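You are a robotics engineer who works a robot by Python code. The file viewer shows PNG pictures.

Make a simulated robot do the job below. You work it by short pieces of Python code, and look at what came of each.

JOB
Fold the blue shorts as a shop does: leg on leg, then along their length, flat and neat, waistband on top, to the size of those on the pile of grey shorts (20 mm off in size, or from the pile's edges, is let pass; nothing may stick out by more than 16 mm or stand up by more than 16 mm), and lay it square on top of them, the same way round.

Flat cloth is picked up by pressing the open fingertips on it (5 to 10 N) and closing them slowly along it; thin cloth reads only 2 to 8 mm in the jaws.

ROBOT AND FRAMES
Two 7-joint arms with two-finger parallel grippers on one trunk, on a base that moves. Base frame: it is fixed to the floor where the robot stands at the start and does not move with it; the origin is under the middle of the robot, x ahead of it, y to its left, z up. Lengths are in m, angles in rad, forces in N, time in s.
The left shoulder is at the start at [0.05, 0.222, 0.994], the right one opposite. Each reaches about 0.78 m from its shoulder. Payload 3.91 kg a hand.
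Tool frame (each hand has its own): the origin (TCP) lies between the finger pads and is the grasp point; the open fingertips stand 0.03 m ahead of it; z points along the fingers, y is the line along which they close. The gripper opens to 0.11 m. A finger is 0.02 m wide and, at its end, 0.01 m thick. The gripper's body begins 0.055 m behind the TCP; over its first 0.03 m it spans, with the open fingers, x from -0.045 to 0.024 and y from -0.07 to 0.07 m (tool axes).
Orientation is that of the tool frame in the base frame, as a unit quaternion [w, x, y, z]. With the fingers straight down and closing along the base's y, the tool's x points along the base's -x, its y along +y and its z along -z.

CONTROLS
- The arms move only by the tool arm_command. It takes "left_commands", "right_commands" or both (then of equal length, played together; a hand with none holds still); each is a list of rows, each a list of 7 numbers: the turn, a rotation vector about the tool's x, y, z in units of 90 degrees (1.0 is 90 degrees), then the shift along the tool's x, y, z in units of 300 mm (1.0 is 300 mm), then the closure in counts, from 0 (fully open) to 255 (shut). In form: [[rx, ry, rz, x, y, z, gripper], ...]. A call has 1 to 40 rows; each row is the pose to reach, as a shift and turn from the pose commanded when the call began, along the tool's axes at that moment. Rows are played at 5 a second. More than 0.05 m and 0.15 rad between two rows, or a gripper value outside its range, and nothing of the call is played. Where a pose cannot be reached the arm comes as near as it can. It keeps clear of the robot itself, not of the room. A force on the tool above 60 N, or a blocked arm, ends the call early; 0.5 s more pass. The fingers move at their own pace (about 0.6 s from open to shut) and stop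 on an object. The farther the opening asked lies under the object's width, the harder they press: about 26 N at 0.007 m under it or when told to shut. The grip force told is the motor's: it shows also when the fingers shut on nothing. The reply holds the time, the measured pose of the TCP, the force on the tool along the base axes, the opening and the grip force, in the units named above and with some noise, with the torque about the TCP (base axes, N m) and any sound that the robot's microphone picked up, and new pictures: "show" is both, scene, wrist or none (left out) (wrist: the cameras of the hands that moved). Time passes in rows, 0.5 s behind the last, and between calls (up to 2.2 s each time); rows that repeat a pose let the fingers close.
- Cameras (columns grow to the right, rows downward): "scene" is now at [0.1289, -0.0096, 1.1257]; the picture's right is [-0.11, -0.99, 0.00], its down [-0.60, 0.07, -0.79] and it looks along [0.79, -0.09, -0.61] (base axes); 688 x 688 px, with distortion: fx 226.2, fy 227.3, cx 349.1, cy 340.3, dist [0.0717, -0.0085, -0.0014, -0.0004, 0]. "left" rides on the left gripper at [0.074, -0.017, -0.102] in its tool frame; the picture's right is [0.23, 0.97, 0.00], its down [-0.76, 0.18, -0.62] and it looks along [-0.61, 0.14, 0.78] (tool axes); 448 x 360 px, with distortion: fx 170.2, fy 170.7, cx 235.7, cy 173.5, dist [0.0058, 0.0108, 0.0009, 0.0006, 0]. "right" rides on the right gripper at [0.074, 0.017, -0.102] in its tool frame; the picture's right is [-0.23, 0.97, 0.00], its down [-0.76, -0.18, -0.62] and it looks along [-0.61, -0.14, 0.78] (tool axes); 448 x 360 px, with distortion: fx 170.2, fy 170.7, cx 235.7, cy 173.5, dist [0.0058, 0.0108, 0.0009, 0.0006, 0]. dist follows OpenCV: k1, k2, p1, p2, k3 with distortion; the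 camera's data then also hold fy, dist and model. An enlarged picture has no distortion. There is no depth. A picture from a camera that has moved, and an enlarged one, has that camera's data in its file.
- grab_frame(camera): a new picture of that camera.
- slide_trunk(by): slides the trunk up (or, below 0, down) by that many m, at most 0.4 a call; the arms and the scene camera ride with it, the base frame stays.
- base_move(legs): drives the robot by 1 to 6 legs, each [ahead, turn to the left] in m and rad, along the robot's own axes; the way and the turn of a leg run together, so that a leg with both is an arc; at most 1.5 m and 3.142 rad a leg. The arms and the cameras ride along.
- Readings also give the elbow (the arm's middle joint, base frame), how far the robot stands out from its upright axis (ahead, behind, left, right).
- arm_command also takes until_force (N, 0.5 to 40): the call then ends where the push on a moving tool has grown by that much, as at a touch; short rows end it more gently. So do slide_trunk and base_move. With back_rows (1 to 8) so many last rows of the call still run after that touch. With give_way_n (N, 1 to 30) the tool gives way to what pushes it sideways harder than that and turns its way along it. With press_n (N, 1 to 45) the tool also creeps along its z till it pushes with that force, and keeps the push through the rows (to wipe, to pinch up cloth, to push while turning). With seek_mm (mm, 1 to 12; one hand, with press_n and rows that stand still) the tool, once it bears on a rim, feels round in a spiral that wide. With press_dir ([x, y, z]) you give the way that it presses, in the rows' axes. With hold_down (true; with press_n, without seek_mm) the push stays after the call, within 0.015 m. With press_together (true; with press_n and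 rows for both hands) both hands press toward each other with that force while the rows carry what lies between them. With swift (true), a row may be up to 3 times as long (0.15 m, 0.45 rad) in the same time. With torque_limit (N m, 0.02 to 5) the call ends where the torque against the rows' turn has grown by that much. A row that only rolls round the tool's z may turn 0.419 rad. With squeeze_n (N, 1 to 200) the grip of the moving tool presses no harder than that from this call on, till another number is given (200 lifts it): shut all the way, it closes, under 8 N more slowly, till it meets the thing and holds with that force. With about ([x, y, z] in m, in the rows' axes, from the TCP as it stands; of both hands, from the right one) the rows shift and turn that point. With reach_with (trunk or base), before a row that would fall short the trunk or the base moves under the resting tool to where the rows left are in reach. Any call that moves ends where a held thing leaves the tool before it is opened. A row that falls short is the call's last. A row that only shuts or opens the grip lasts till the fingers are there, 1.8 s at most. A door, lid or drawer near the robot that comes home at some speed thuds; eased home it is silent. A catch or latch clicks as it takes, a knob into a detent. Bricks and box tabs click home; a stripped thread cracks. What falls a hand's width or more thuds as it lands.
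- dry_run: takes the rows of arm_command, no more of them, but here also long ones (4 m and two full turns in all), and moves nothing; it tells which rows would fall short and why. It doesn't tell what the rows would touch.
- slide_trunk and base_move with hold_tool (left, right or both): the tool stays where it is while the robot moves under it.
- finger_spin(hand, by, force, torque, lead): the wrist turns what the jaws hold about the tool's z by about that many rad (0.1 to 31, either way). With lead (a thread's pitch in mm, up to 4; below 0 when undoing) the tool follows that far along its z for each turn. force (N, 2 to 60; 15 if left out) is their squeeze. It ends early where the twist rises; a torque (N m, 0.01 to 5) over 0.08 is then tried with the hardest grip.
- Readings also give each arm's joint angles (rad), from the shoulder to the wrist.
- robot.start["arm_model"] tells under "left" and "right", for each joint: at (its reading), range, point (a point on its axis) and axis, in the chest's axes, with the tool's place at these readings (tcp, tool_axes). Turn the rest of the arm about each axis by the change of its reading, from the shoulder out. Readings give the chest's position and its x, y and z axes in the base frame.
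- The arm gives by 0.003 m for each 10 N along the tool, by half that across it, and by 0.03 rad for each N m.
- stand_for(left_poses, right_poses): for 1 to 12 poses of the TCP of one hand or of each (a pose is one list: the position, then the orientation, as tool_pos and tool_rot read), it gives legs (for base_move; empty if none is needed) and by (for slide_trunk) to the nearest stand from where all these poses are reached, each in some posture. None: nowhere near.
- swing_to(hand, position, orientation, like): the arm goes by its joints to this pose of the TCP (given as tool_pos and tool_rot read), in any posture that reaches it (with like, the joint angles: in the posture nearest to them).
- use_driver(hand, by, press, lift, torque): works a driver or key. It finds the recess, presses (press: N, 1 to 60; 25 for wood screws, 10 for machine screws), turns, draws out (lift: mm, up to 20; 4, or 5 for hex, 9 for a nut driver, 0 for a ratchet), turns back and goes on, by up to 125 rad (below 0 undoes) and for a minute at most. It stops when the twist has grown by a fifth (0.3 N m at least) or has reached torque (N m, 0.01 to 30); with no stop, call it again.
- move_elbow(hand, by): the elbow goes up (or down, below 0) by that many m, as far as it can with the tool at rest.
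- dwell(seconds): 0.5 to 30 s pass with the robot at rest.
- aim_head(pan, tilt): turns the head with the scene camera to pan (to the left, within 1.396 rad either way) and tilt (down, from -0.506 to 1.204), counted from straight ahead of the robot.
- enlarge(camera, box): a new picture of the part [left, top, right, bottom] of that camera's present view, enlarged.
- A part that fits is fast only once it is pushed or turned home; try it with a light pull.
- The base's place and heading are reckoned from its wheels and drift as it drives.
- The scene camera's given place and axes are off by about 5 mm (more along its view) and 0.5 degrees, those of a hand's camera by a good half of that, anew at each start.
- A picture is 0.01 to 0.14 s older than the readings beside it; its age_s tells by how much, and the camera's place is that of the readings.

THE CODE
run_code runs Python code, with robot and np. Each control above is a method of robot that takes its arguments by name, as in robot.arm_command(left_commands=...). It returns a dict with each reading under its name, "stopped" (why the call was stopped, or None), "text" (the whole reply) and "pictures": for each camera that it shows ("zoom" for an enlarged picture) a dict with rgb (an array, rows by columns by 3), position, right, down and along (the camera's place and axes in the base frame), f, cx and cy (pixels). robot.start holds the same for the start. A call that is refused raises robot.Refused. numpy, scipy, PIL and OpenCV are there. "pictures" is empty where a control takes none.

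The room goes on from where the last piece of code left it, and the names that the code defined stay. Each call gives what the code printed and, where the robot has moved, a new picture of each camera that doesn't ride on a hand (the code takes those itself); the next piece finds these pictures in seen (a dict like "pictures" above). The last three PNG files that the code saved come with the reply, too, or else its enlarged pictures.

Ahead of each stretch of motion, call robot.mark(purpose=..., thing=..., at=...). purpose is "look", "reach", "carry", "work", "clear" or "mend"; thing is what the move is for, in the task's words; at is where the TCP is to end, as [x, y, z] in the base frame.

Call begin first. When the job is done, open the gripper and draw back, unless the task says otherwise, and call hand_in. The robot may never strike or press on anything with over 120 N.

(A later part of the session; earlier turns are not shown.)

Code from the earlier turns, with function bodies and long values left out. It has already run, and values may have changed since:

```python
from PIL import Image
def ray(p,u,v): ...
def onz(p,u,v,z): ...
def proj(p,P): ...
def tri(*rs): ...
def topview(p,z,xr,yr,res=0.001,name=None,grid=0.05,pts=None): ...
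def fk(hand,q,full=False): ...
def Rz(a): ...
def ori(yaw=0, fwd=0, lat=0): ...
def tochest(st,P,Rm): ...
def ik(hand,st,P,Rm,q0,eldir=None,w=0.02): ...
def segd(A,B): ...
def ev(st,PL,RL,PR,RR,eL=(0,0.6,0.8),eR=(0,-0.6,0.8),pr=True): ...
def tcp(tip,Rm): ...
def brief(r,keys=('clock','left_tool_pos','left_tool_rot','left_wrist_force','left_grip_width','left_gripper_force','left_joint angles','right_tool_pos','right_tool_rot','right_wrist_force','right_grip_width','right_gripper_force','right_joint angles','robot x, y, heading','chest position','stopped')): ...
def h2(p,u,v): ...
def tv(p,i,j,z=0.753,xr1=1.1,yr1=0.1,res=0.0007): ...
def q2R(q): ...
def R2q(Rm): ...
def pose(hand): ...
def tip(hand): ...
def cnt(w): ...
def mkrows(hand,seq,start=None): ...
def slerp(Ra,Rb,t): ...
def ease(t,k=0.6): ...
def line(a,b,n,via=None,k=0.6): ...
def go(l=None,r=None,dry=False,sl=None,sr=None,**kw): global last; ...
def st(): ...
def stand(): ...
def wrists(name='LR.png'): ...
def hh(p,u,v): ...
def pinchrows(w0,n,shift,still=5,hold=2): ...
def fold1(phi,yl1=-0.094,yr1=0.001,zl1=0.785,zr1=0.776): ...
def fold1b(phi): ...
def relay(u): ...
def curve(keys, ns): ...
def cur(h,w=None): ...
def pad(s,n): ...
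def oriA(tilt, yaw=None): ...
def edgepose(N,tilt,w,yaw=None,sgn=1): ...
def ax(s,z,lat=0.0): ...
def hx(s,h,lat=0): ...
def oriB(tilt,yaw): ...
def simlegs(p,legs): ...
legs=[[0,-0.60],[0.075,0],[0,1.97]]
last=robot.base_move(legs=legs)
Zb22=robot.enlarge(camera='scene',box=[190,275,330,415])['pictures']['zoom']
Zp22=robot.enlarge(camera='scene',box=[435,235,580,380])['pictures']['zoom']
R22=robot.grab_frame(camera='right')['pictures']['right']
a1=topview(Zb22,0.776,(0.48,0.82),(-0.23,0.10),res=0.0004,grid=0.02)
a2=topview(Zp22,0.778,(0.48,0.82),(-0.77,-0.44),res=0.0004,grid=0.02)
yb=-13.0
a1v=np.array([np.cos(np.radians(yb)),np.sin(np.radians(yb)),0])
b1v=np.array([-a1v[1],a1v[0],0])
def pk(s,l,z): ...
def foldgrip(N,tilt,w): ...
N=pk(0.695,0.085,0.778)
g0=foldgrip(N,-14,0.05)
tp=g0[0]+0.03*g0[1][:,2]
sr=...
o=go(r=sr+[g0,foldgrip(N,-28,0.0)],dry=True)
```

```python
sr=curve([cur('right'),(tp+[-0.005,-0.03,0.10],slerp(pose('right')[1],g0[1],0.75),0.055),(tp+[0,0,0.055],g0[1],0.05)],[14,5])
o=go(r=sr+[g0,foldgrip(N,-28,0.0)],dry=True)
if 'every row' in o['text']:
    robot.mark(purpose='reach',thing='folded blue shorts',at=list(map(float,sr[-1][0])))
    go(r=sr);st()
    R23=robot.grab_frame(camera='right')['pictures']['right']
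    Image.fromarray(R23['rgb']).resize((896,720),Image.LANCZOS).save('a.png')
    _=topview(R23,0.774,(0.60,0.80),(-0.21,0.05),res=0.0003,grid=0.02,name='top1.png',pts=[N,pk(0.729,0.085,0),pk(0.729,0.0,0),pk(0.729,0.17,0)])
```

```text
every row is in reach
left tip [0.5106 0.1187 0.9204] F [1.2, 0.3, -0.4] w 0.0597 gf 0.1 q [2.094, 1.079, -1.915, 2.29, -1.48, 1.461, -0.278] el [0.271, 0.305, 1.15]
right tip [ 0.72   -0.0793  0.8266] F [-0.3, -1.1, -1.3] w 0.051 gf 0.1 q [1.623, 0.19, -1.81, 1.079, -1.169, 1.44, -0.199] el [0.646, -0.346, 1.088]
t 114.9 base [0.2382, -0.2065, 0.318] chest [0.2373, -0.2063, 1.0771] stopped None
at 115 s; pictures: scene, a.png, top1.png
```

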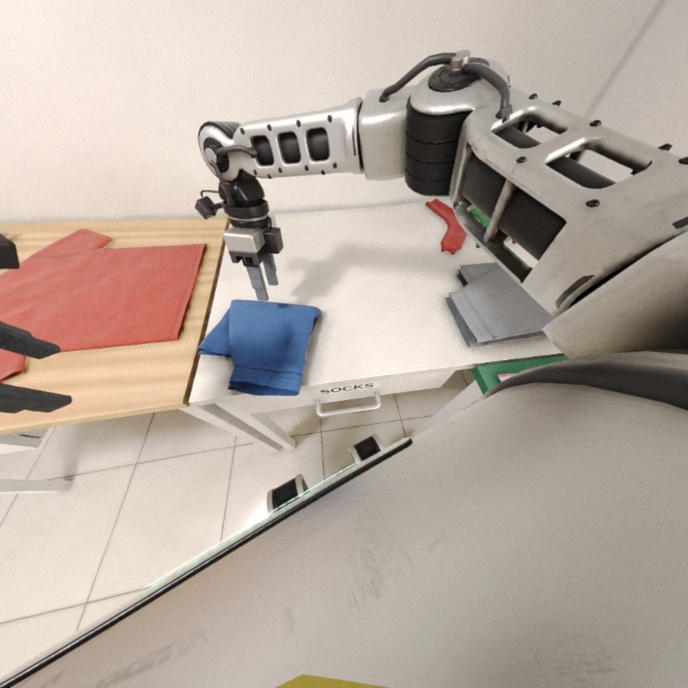

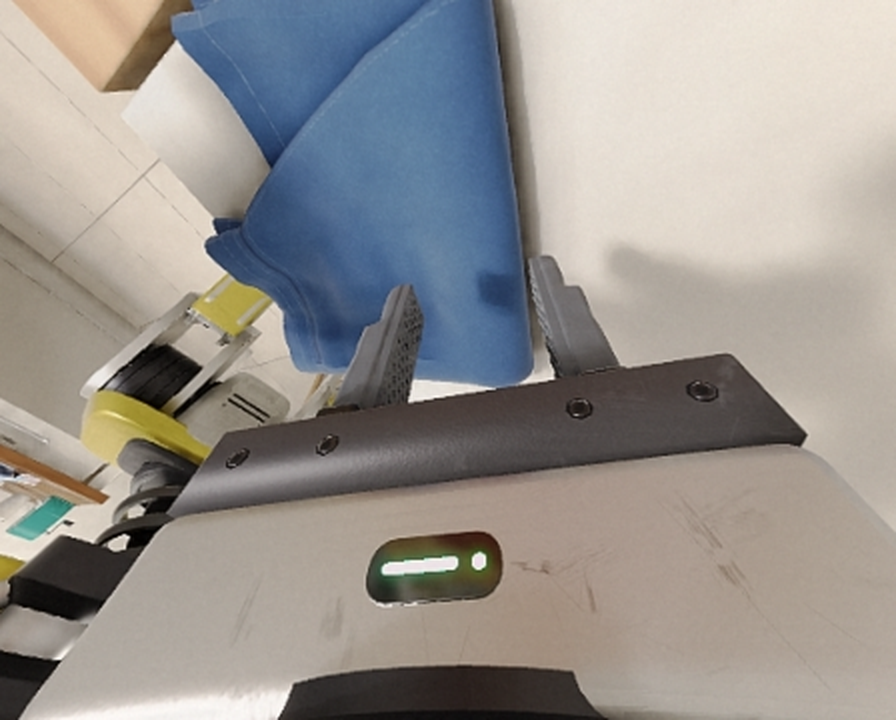

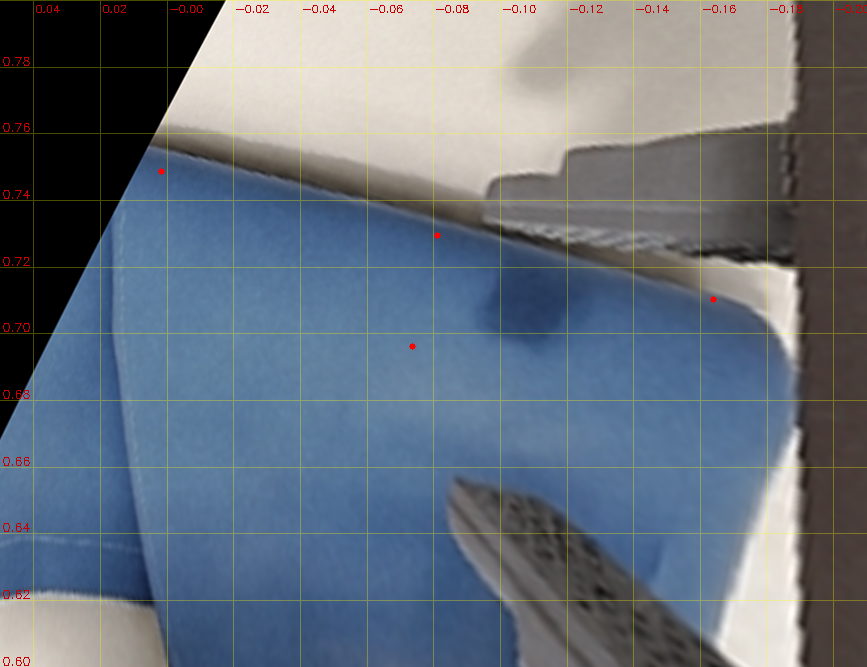

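```python
yb=-14.5
a1v=np.array([np.cos(np.radians(yb)),np.sin(np.radians(yb)),0]);b1v=np.array([-a1v[1],a1v[0],0])
N=np.array([0.700,-0.0745,0.778])
g0=foldgrip(N,-13,0.053)
robot.mark(purpose='reach',thing='folded blue shorts',at=list(map(float,g0[0])))
go(r=line((*pose('right'),0.053),g0,4));st()
ws=list(np.linspace(0.053,0.008,10)[1:])+[0,0,0]
sq=[g0]*4+[foldgrip(N,-np.interp(w,[0,0.013,0.02,0.035,0.053],[28,28,25,18,13]),w) for w in ws]
robot.mark(purpose='work',thing='folded blue shorts, pinch the fold',at=list(map(float,sq[-1][0])))
go(r=sq,sr=(g0[0],g0[1]),press_n=7);st()
R24=robot.grab_frame(camera='right')['pictures']['right']
Image.fromarray(R24['rgb']).resize((896,720),Image.LANCZOS).save('a.png')
z1=robot.enlarge(camera='scene',box=[190,265,330,405])['pictures']['zoom']
Image.fromarray(z1['rgb']).save('e.png')
```

```text
left tip [0.5106 0.1187 0.9205] F [1.1, 0.3, -0.4] w 0.0597 gf 0.1 q [2.094, 1.079, -1.915, 2.29, -1.48, 1.461, -0.278] el [0.271, 0.305, 1.15]
right tip [ 0.7257 -0.0809  0.7718] F [-2.7, -0.4, -0.9] w 0.0539 gf 0.0 q [1.529, 0.171, -1.848, 1.031, -1.229, 1.347, -0.213] el [0.645, -0.341, 1.059]
t 116.1 base [0.2382, -0.2065, 0.318] chest [0.2373, -0.2063, 1.0771] stopped None
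left tip [0.5103 0.1186 0.9205] F [0.5, -0.3, -0.6] w 0.0597 gf 0.2 q [2.094, 1.079, -1.915, 2.29, -1.48, 1.461, -0.278] el [0.271, 0.305, 1.15]
right tip [ 0.7038 -0.0749  0.769 ] F [2.9, 1.5, 7.6] w 0.007 gf 14.0 q [1.429, 0.126, -1.754, 0.815, -1.068, 1.492, -0.382] el [0.639, -0.328, 1.032]
t 119.7 base [0.2382, -0.2065, 0.318] chest [0.2369, -0.2065, 1.0772] stopped None
at 120 s; pictures: scene, a.png, e.png
```

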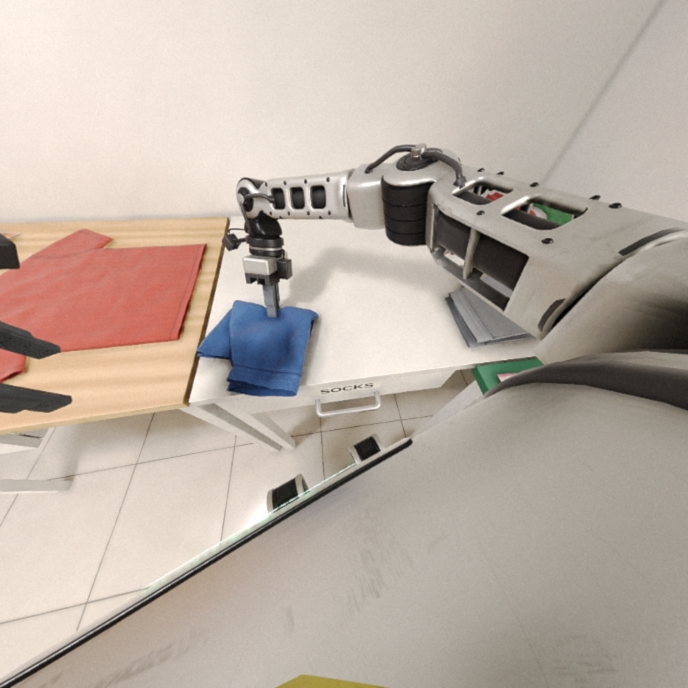

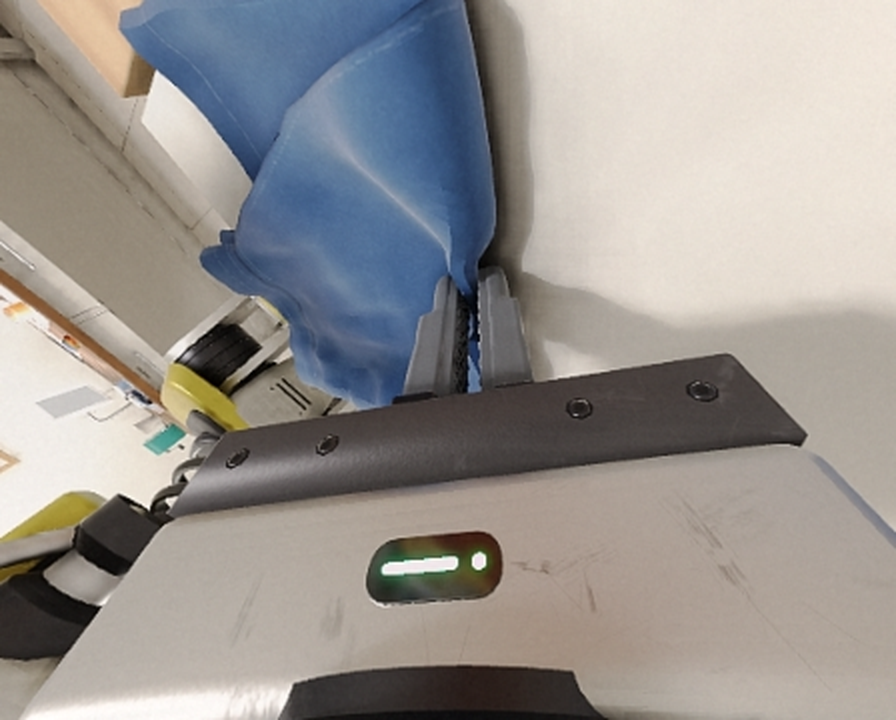

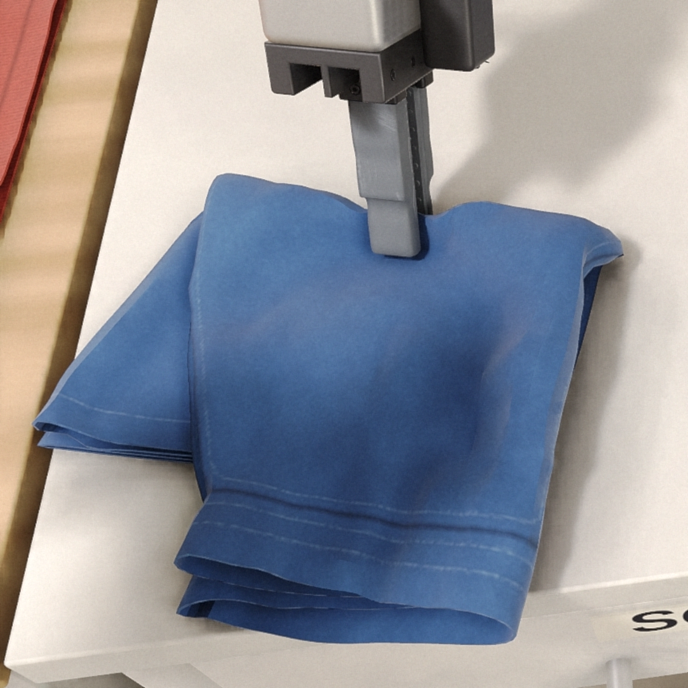

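```python
t0=tip('right')
sr=curve([cur('right',0.0),(t0+[0,0,0.03],oriB(-28,yb),0.0),(t0-0.01*a1v+[0,0,0.12],oriB(-24,yb),0.0)],[3,5])
robot.mark(purpose='carry',thing='folded blue shorts',at=list(map(float,sr[-1][0])))
go(r=sr);st()
L25,R25=wrists()
z1=robot.enlarge(camera='scene',box=[170,215,350,395])['pictures']['zoom']
Image.fromarray(z1['rgb']).save('e.png')
```

```text
left tip [0.5105 0.1187 0.9205] F [1.1, -0.6, -0.8] w 0.0597 gf 0.0 q [2.094, 1.079, -1.915, 2.29, -1.48, 1.463, -0.278] el [0.271, 0.305, 1.15]
right tip [ 0.6935 -0.0732  0.8859] F [0.3, 1.6, -2.1] w 0.0064 gf 12.7 q [1.653, 0.208, -1.689, 1.059, -1.038, 1.59, -0.166] el [0.647, -0.351, 1.099]
t 121.7 base [0.2382, -0.2065, 0.318] chest [0.2373, -0.2064, 1.0771] stopped None
at 122 s; pictures: scene, LR.png, e.png
```

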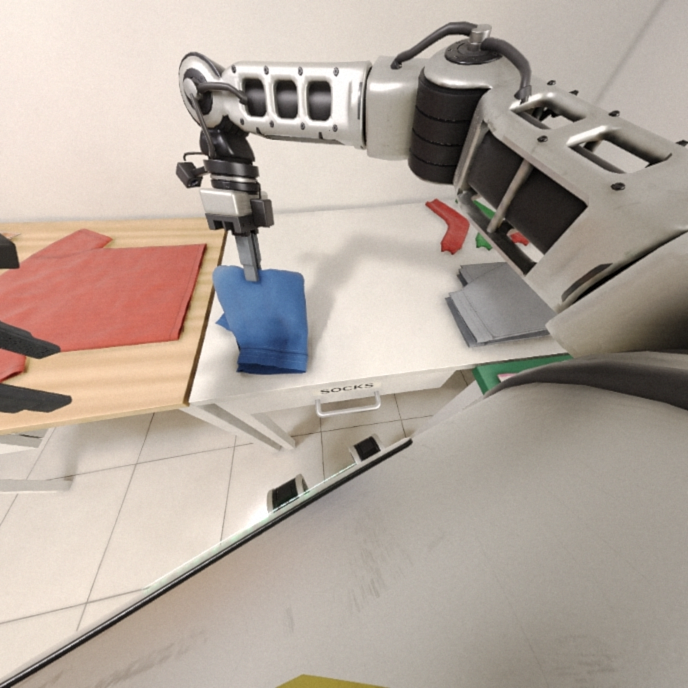

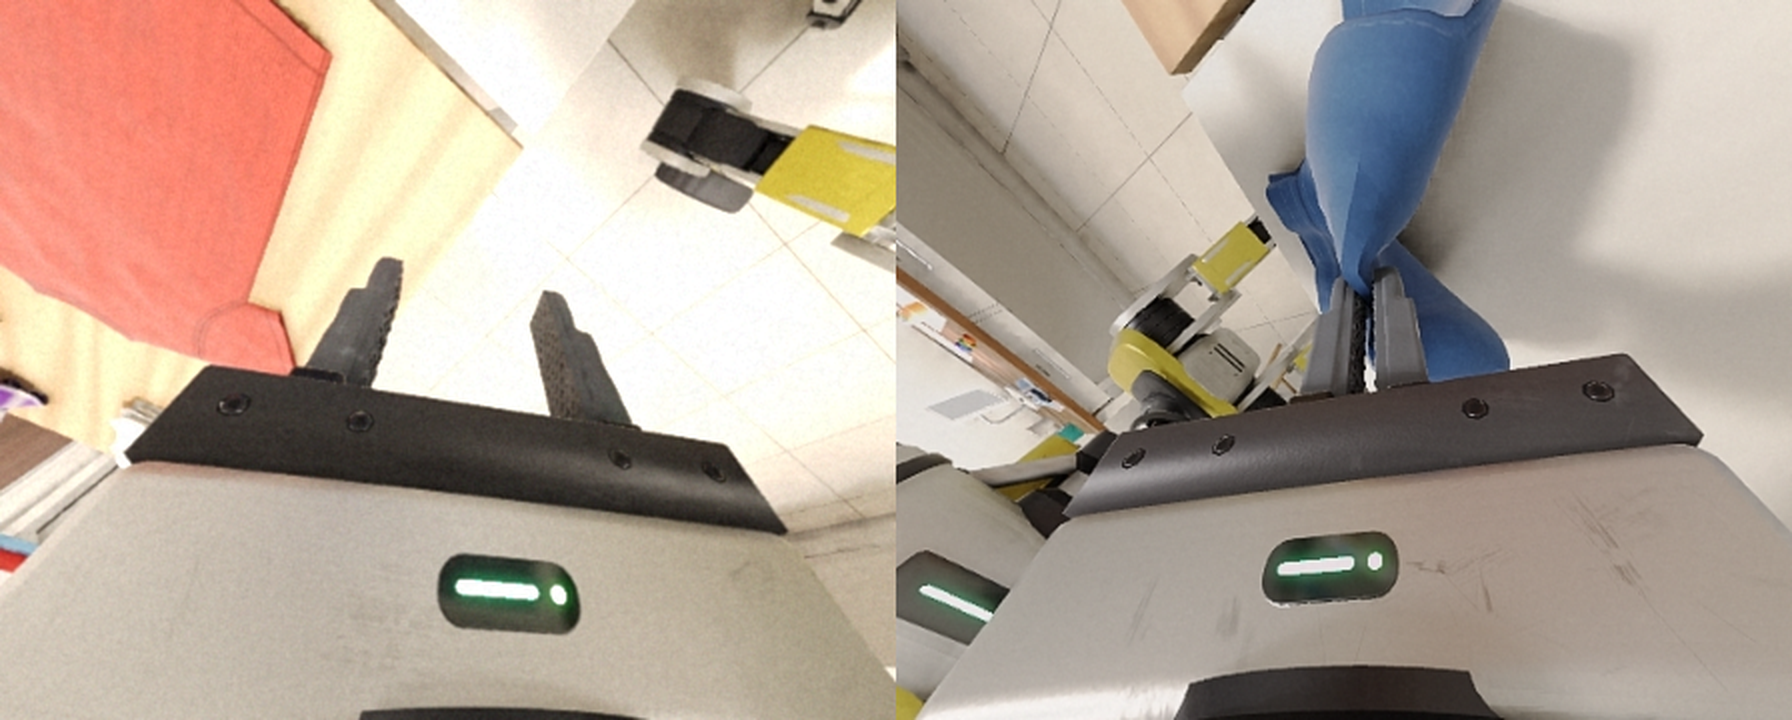

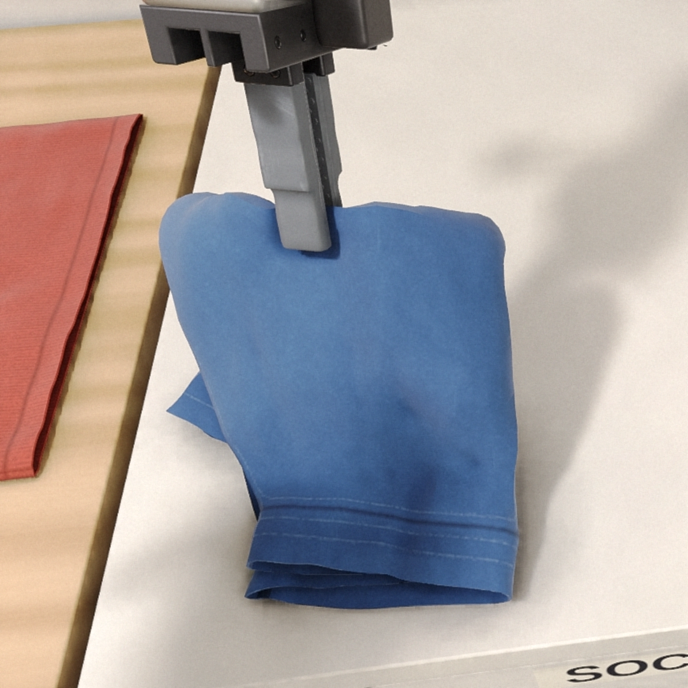

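```python
a=robot.enlarge(camera='right',box=[160,0,330,136])['pictures']['zoom']
Image.fromarray(a['rgb']).resize((896,720),Image.LANCZOS).save('a.png')
z1=robot.enlarge(camera='scene',box=[200,255,325,380])['pictures']['zoom']
Image.fromarray(z1['rgb']).resize((1032,1032),Image.LANCZOS).save('e.png')
```

```text
at 122 s; pictures: a.png, e.png
```

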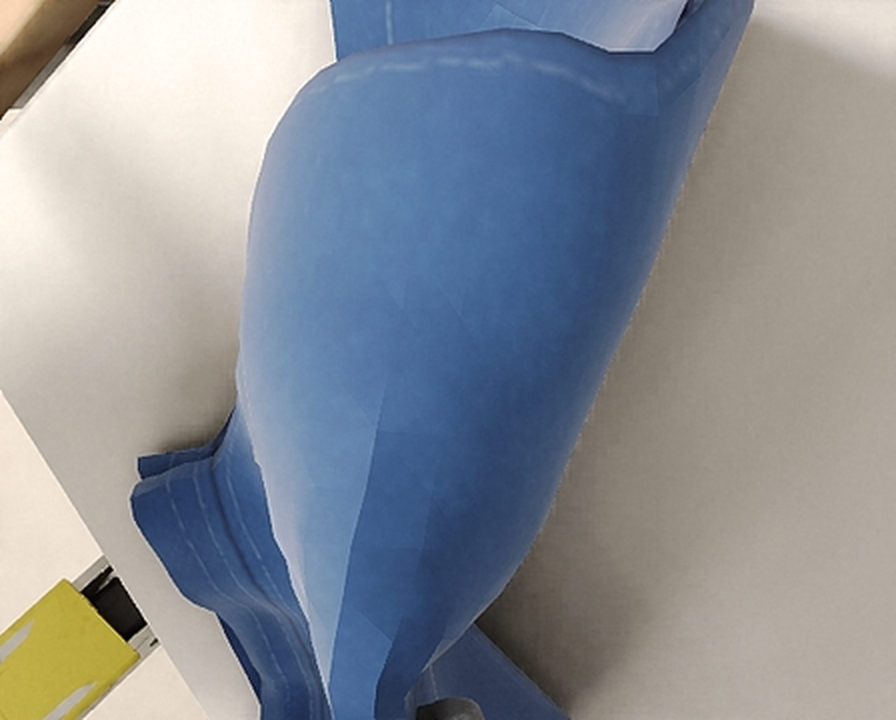

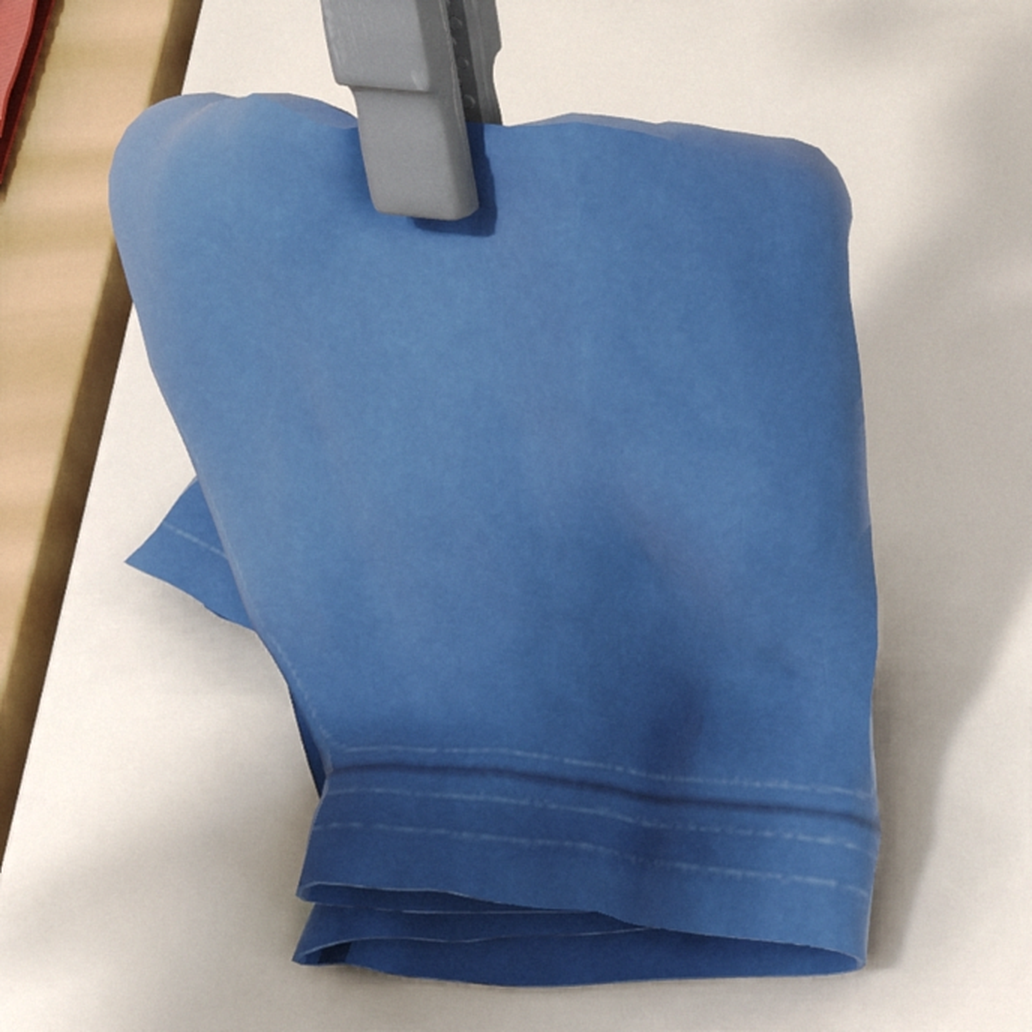

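```python
Rlk=ori(112,-66,0)
sl=curve([cur('left'),(np.array([0.60,0.16,0.86]),Rlk,0.06)],[10])
o=go(l=sl,dry=True)
if 'every row' in o['text']:
    robot.mark(purpose='look',thing='folded blue shorts, inner layers',at=list(map(float,sl[-1][0])))
    go(l=sl);st()
    L26=robot.grab_frame(camera='left')['pictures']['left']
    Image.fromarray(L26['rgb']).resize((896,720),Image.LANCZOS).save('a.png')
    print(proj(L26,[[0.72,0.02,0.88],[0.72,0.02,0.76],[0.56,-0.02,0.76]]))
```

```text
every row is in reach
left tip [0.6004 0.1597 0.8601] F [-0.9, -0.5, 0.3] w 0.0597 gf 0.1 q [1.47, 1.176, -1.85, 1.445, -0.293, 1.121, -1.808] el [0.258, 0.315, 1.055]
right tip [ 0.6935 -0.0727  0.8867] F [1.5, 0.8, -1.5] w 0.0064 gf 12.8 q [1.658, 0.206, -1.688, 1.058, -1.033, 1.595, -0.164] el [0.646, -0.351, 1.098]
t 124.9 base [0.2382, -0.2065, 0.318] chest [0.2373, -0.2063, 1.0742] stopped None
[[204.7314   9.1025]
 [201.8938  94.8038]
 [285.9021 123.416 ]]
at 125 s; pictures: scene, a.png
```

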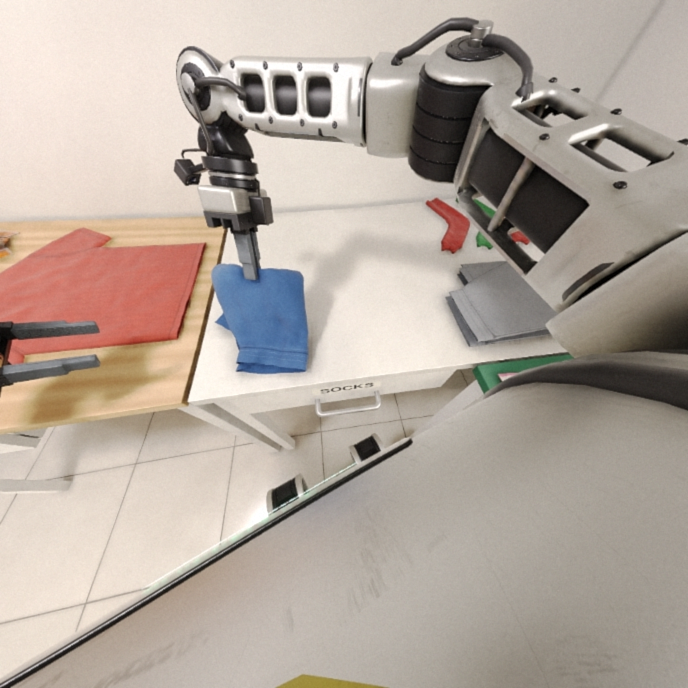

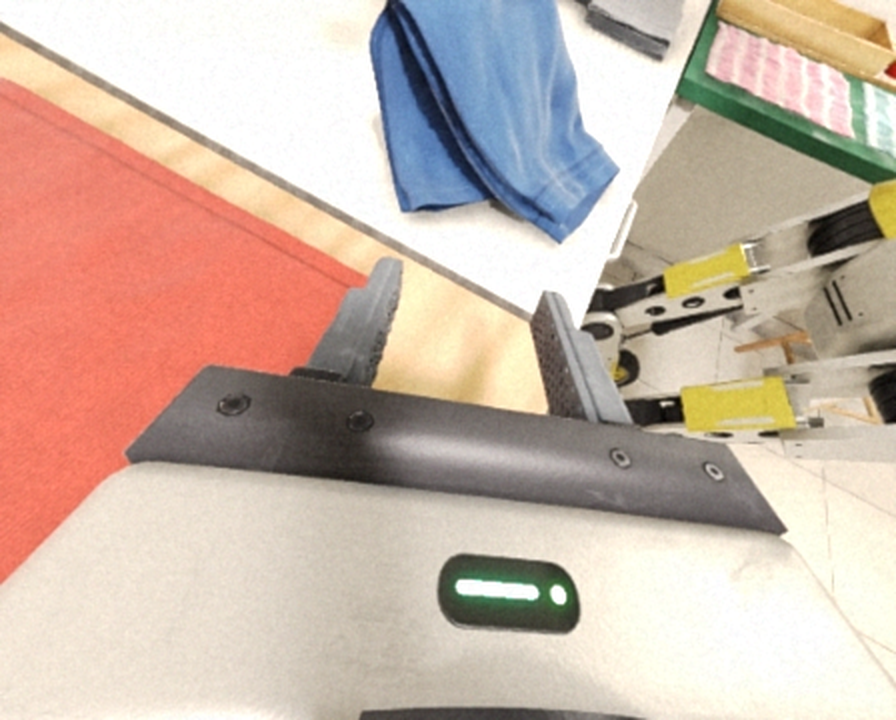

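```python
a=robot.enlarge(camera='left',box=[160,0,320,128])['pictures']['zoom']
b=robot.enlarge(camera='left',box=[170,0,245,60])['pictures']['zoom']
Image.fromarray(np.hstack([a['rgb'],b['rgb']])).resize((1792,720),Image.LANCZOS).save('c.png')
```

```text
at 125 s; pictures: c.png
```

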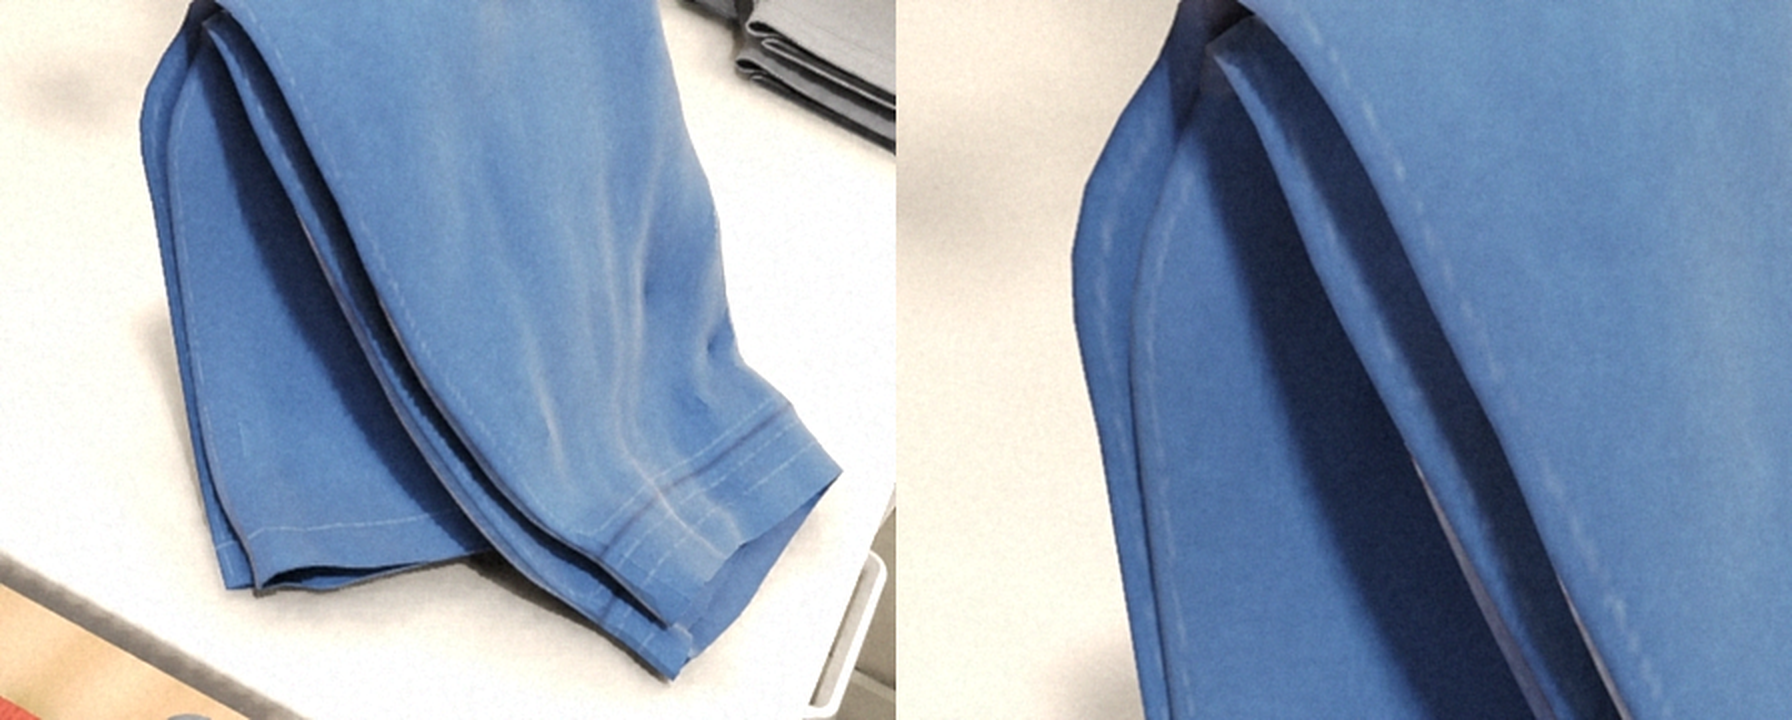

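```python
t1=tip('right')
sr=curve([cur('right',0.0),(t1-0.02*a1v+[0,-0.003,0.06],oriB(-20,yb),0.0),(t1-0.035*a1v+[0,-0.02,0.115],oriB(-16,yb-2),0.0)],[4,5])
robot.mark(purpose='carry',thing='folded blue shorts',at=list(map(float,sr[-1][0])))
go(r=sr);st()
L27,R27=wrists()
z1=robot.enlarge(camera='scene',box=[150,150,370,370])['pictures']['zoom']
Image.fromarray(z1['rgb']).save('e.png')
```

```text
left tip [0.6004 0.1598 0.8597] F [-0.7, -1.7, 0.3] w 0.0597 gf 0.1 q [1.463, 1.173, -1.852, 1.442, -0.293, 1.119, -1.813] el [0.259, 0.315, 1.057]
right tip [ 0.6593 -0.0835  1.0007] F [0.9, 2.9, -2.1] w 0.0064 gf 12.3 q [1.911, 0.269, -1.635, 1.292, -0.983, 1.667, 0.093] el [0.634, -0.374, 1.173]
t 127.6 base [0.2382, -0.2064, 0.318] chest [0.2374, -0.2062, 1.0767] stopped None
at 129 s; pictures: scene, LR.png, e.png
```

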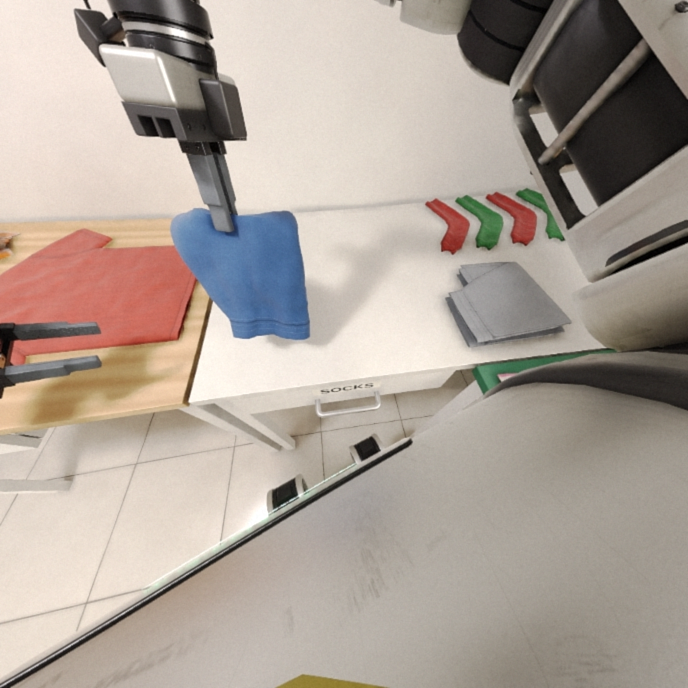

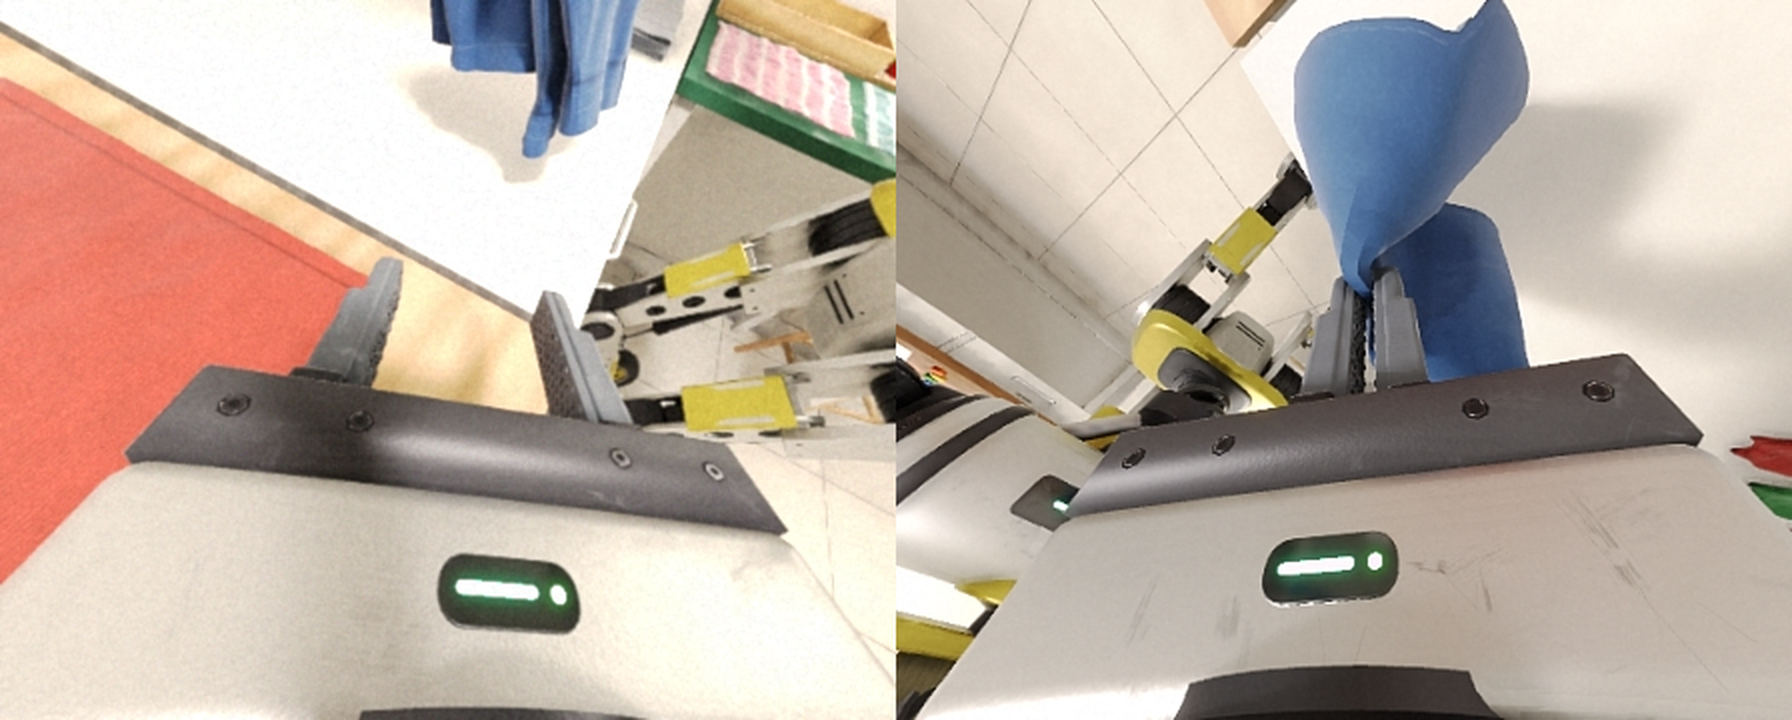

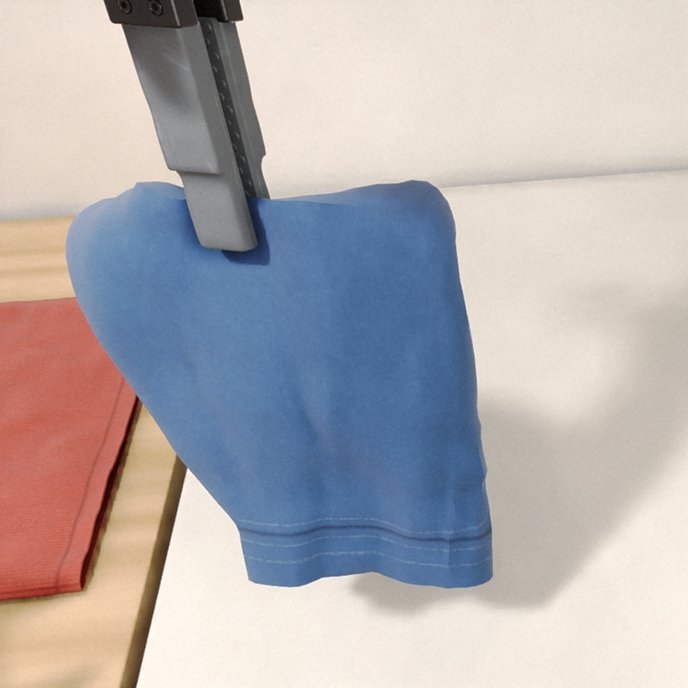

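```python
a=robot.enlarge(camera='left',box=[205,0,330,100])['pictures']['zoom']
Image.fromarray(a['rgb']).resize((896,720),Image.LANCZOS).save('a.png')
z1=robot.enlarge(camera='scene',box=[215,270,325,380])['pictures']['zoom']
Image.fromarray(z1['rgb']).save('e.png')
La27=a;Z27=z1
```

```text
at 129 s; pictures: a.png, e.png
```

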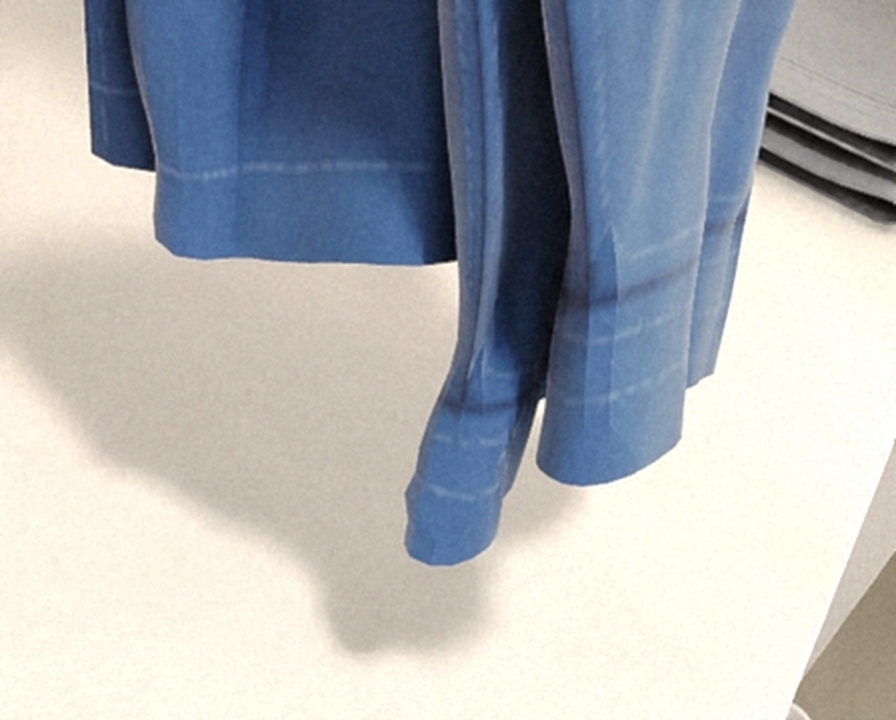

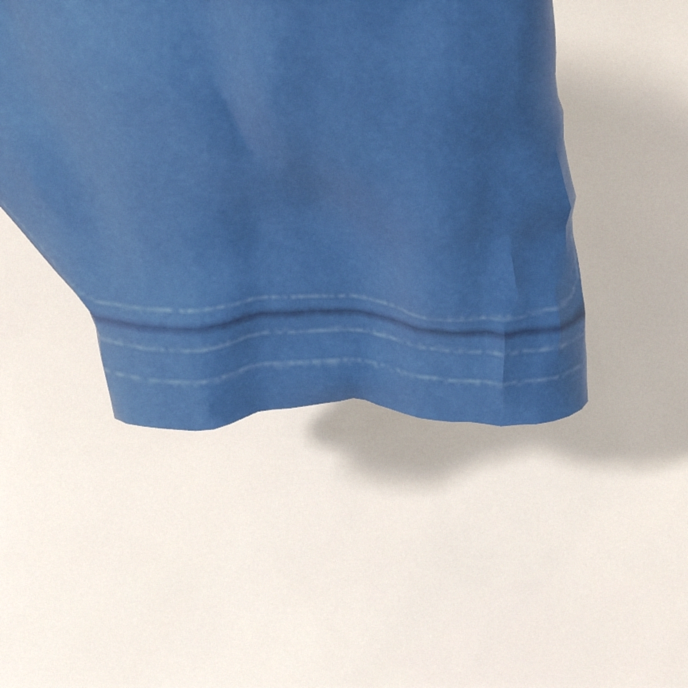

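```python
yp=-86.5
a2v=np.array([np.cos(np.radians(yp)),np.sin(np.radians(yp)),0]);b2v=np.array([-a2v[1],a2v[0],0])
def pl(s,l,z): return s*a2v+l*b2v+[0,0,z]
lat=0.637
sr=curve([cur('right',0.0),(np.array([0.655,-0.24,1.005]),oriB(-16,-58),0.0),(pl(0.43,lat,0.985),oriB(-18,yp),0.0),(pl(0.51,lat,0.95),oriB(-23,yp),0.0),(pl(0.58,lat,0.913),oriB(-28,yp),0.0),(pl(0.635,lat,0.877),oriB(-33,yp),0.0),(pl(0.68,lat,0.836),oriB(-38,yp),0.0),(pl(0.707,lat,0.803),oriB(-40,yp),0.0)],[7,7,4,4,4,4,4])
o=go(r=sr+[(tcp(pl(0.745,lat,0.80),oriB(-40,yp)),oriB(-40,yp),0.03)],dry=True)
print(max(np.linalg.norm(sr[i+1][0]-sr[i][0]) for i in range(len(sr)-1)))
if 'every row' in o['text'] or 'row 35' in o['text'].split('(')[0] and 'row 34' not in o['text']:
    robot.mark(purpose='carry',thing='folded blue shorts',at=list(map(float,sr[-1][0])))
    go(r=sr);st()
    L28,R28=wrists()
    z1=robot.enlarge(camera='scene',box=[425,220,595,390])['pictures']['zoom']
    Image.fromarray(z1['rgb']).save('e.png')
    a1=topview(z1,0.79,(0.50,0.84),(-0.77,-0.42),res=0.0005,grid=0.02)
    a2=topview(R28,0.79,(0.50,0.84),(-0.77,-0.42),res=0.0005,grid=0.02)
    Image.fromarray(np.hstack([a1,a2])).save('top1.png')
```

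```text
every row is in reach
0.023457166047057755
left tip [0.6001 0.1598 0.8597] F [0.1, 0.0, 0.6] w 0.0597 gf 0.0 q [1.461, 1.173, -1.852, 1.442, -0.291, 1.117, -1.815] el [0.259, 0.315, 1.057]
right tip [ 0.681  -0.6664  0.8031] F [-2.0, 4.9, 0.2] w 0.0064 gf 12.1 q [1.991, 1.648, -2.368, 0.969, -0.759, 1.587, -0.552] el [0.443, -0.686, 1.061]
t 136.6 base [0.2382, -0.2065, 0.318] chest [0.2372, -0.2062, 1.0775] stopped None
at 137 s; pictures: scene, LR.png, e.png, top1.png
```

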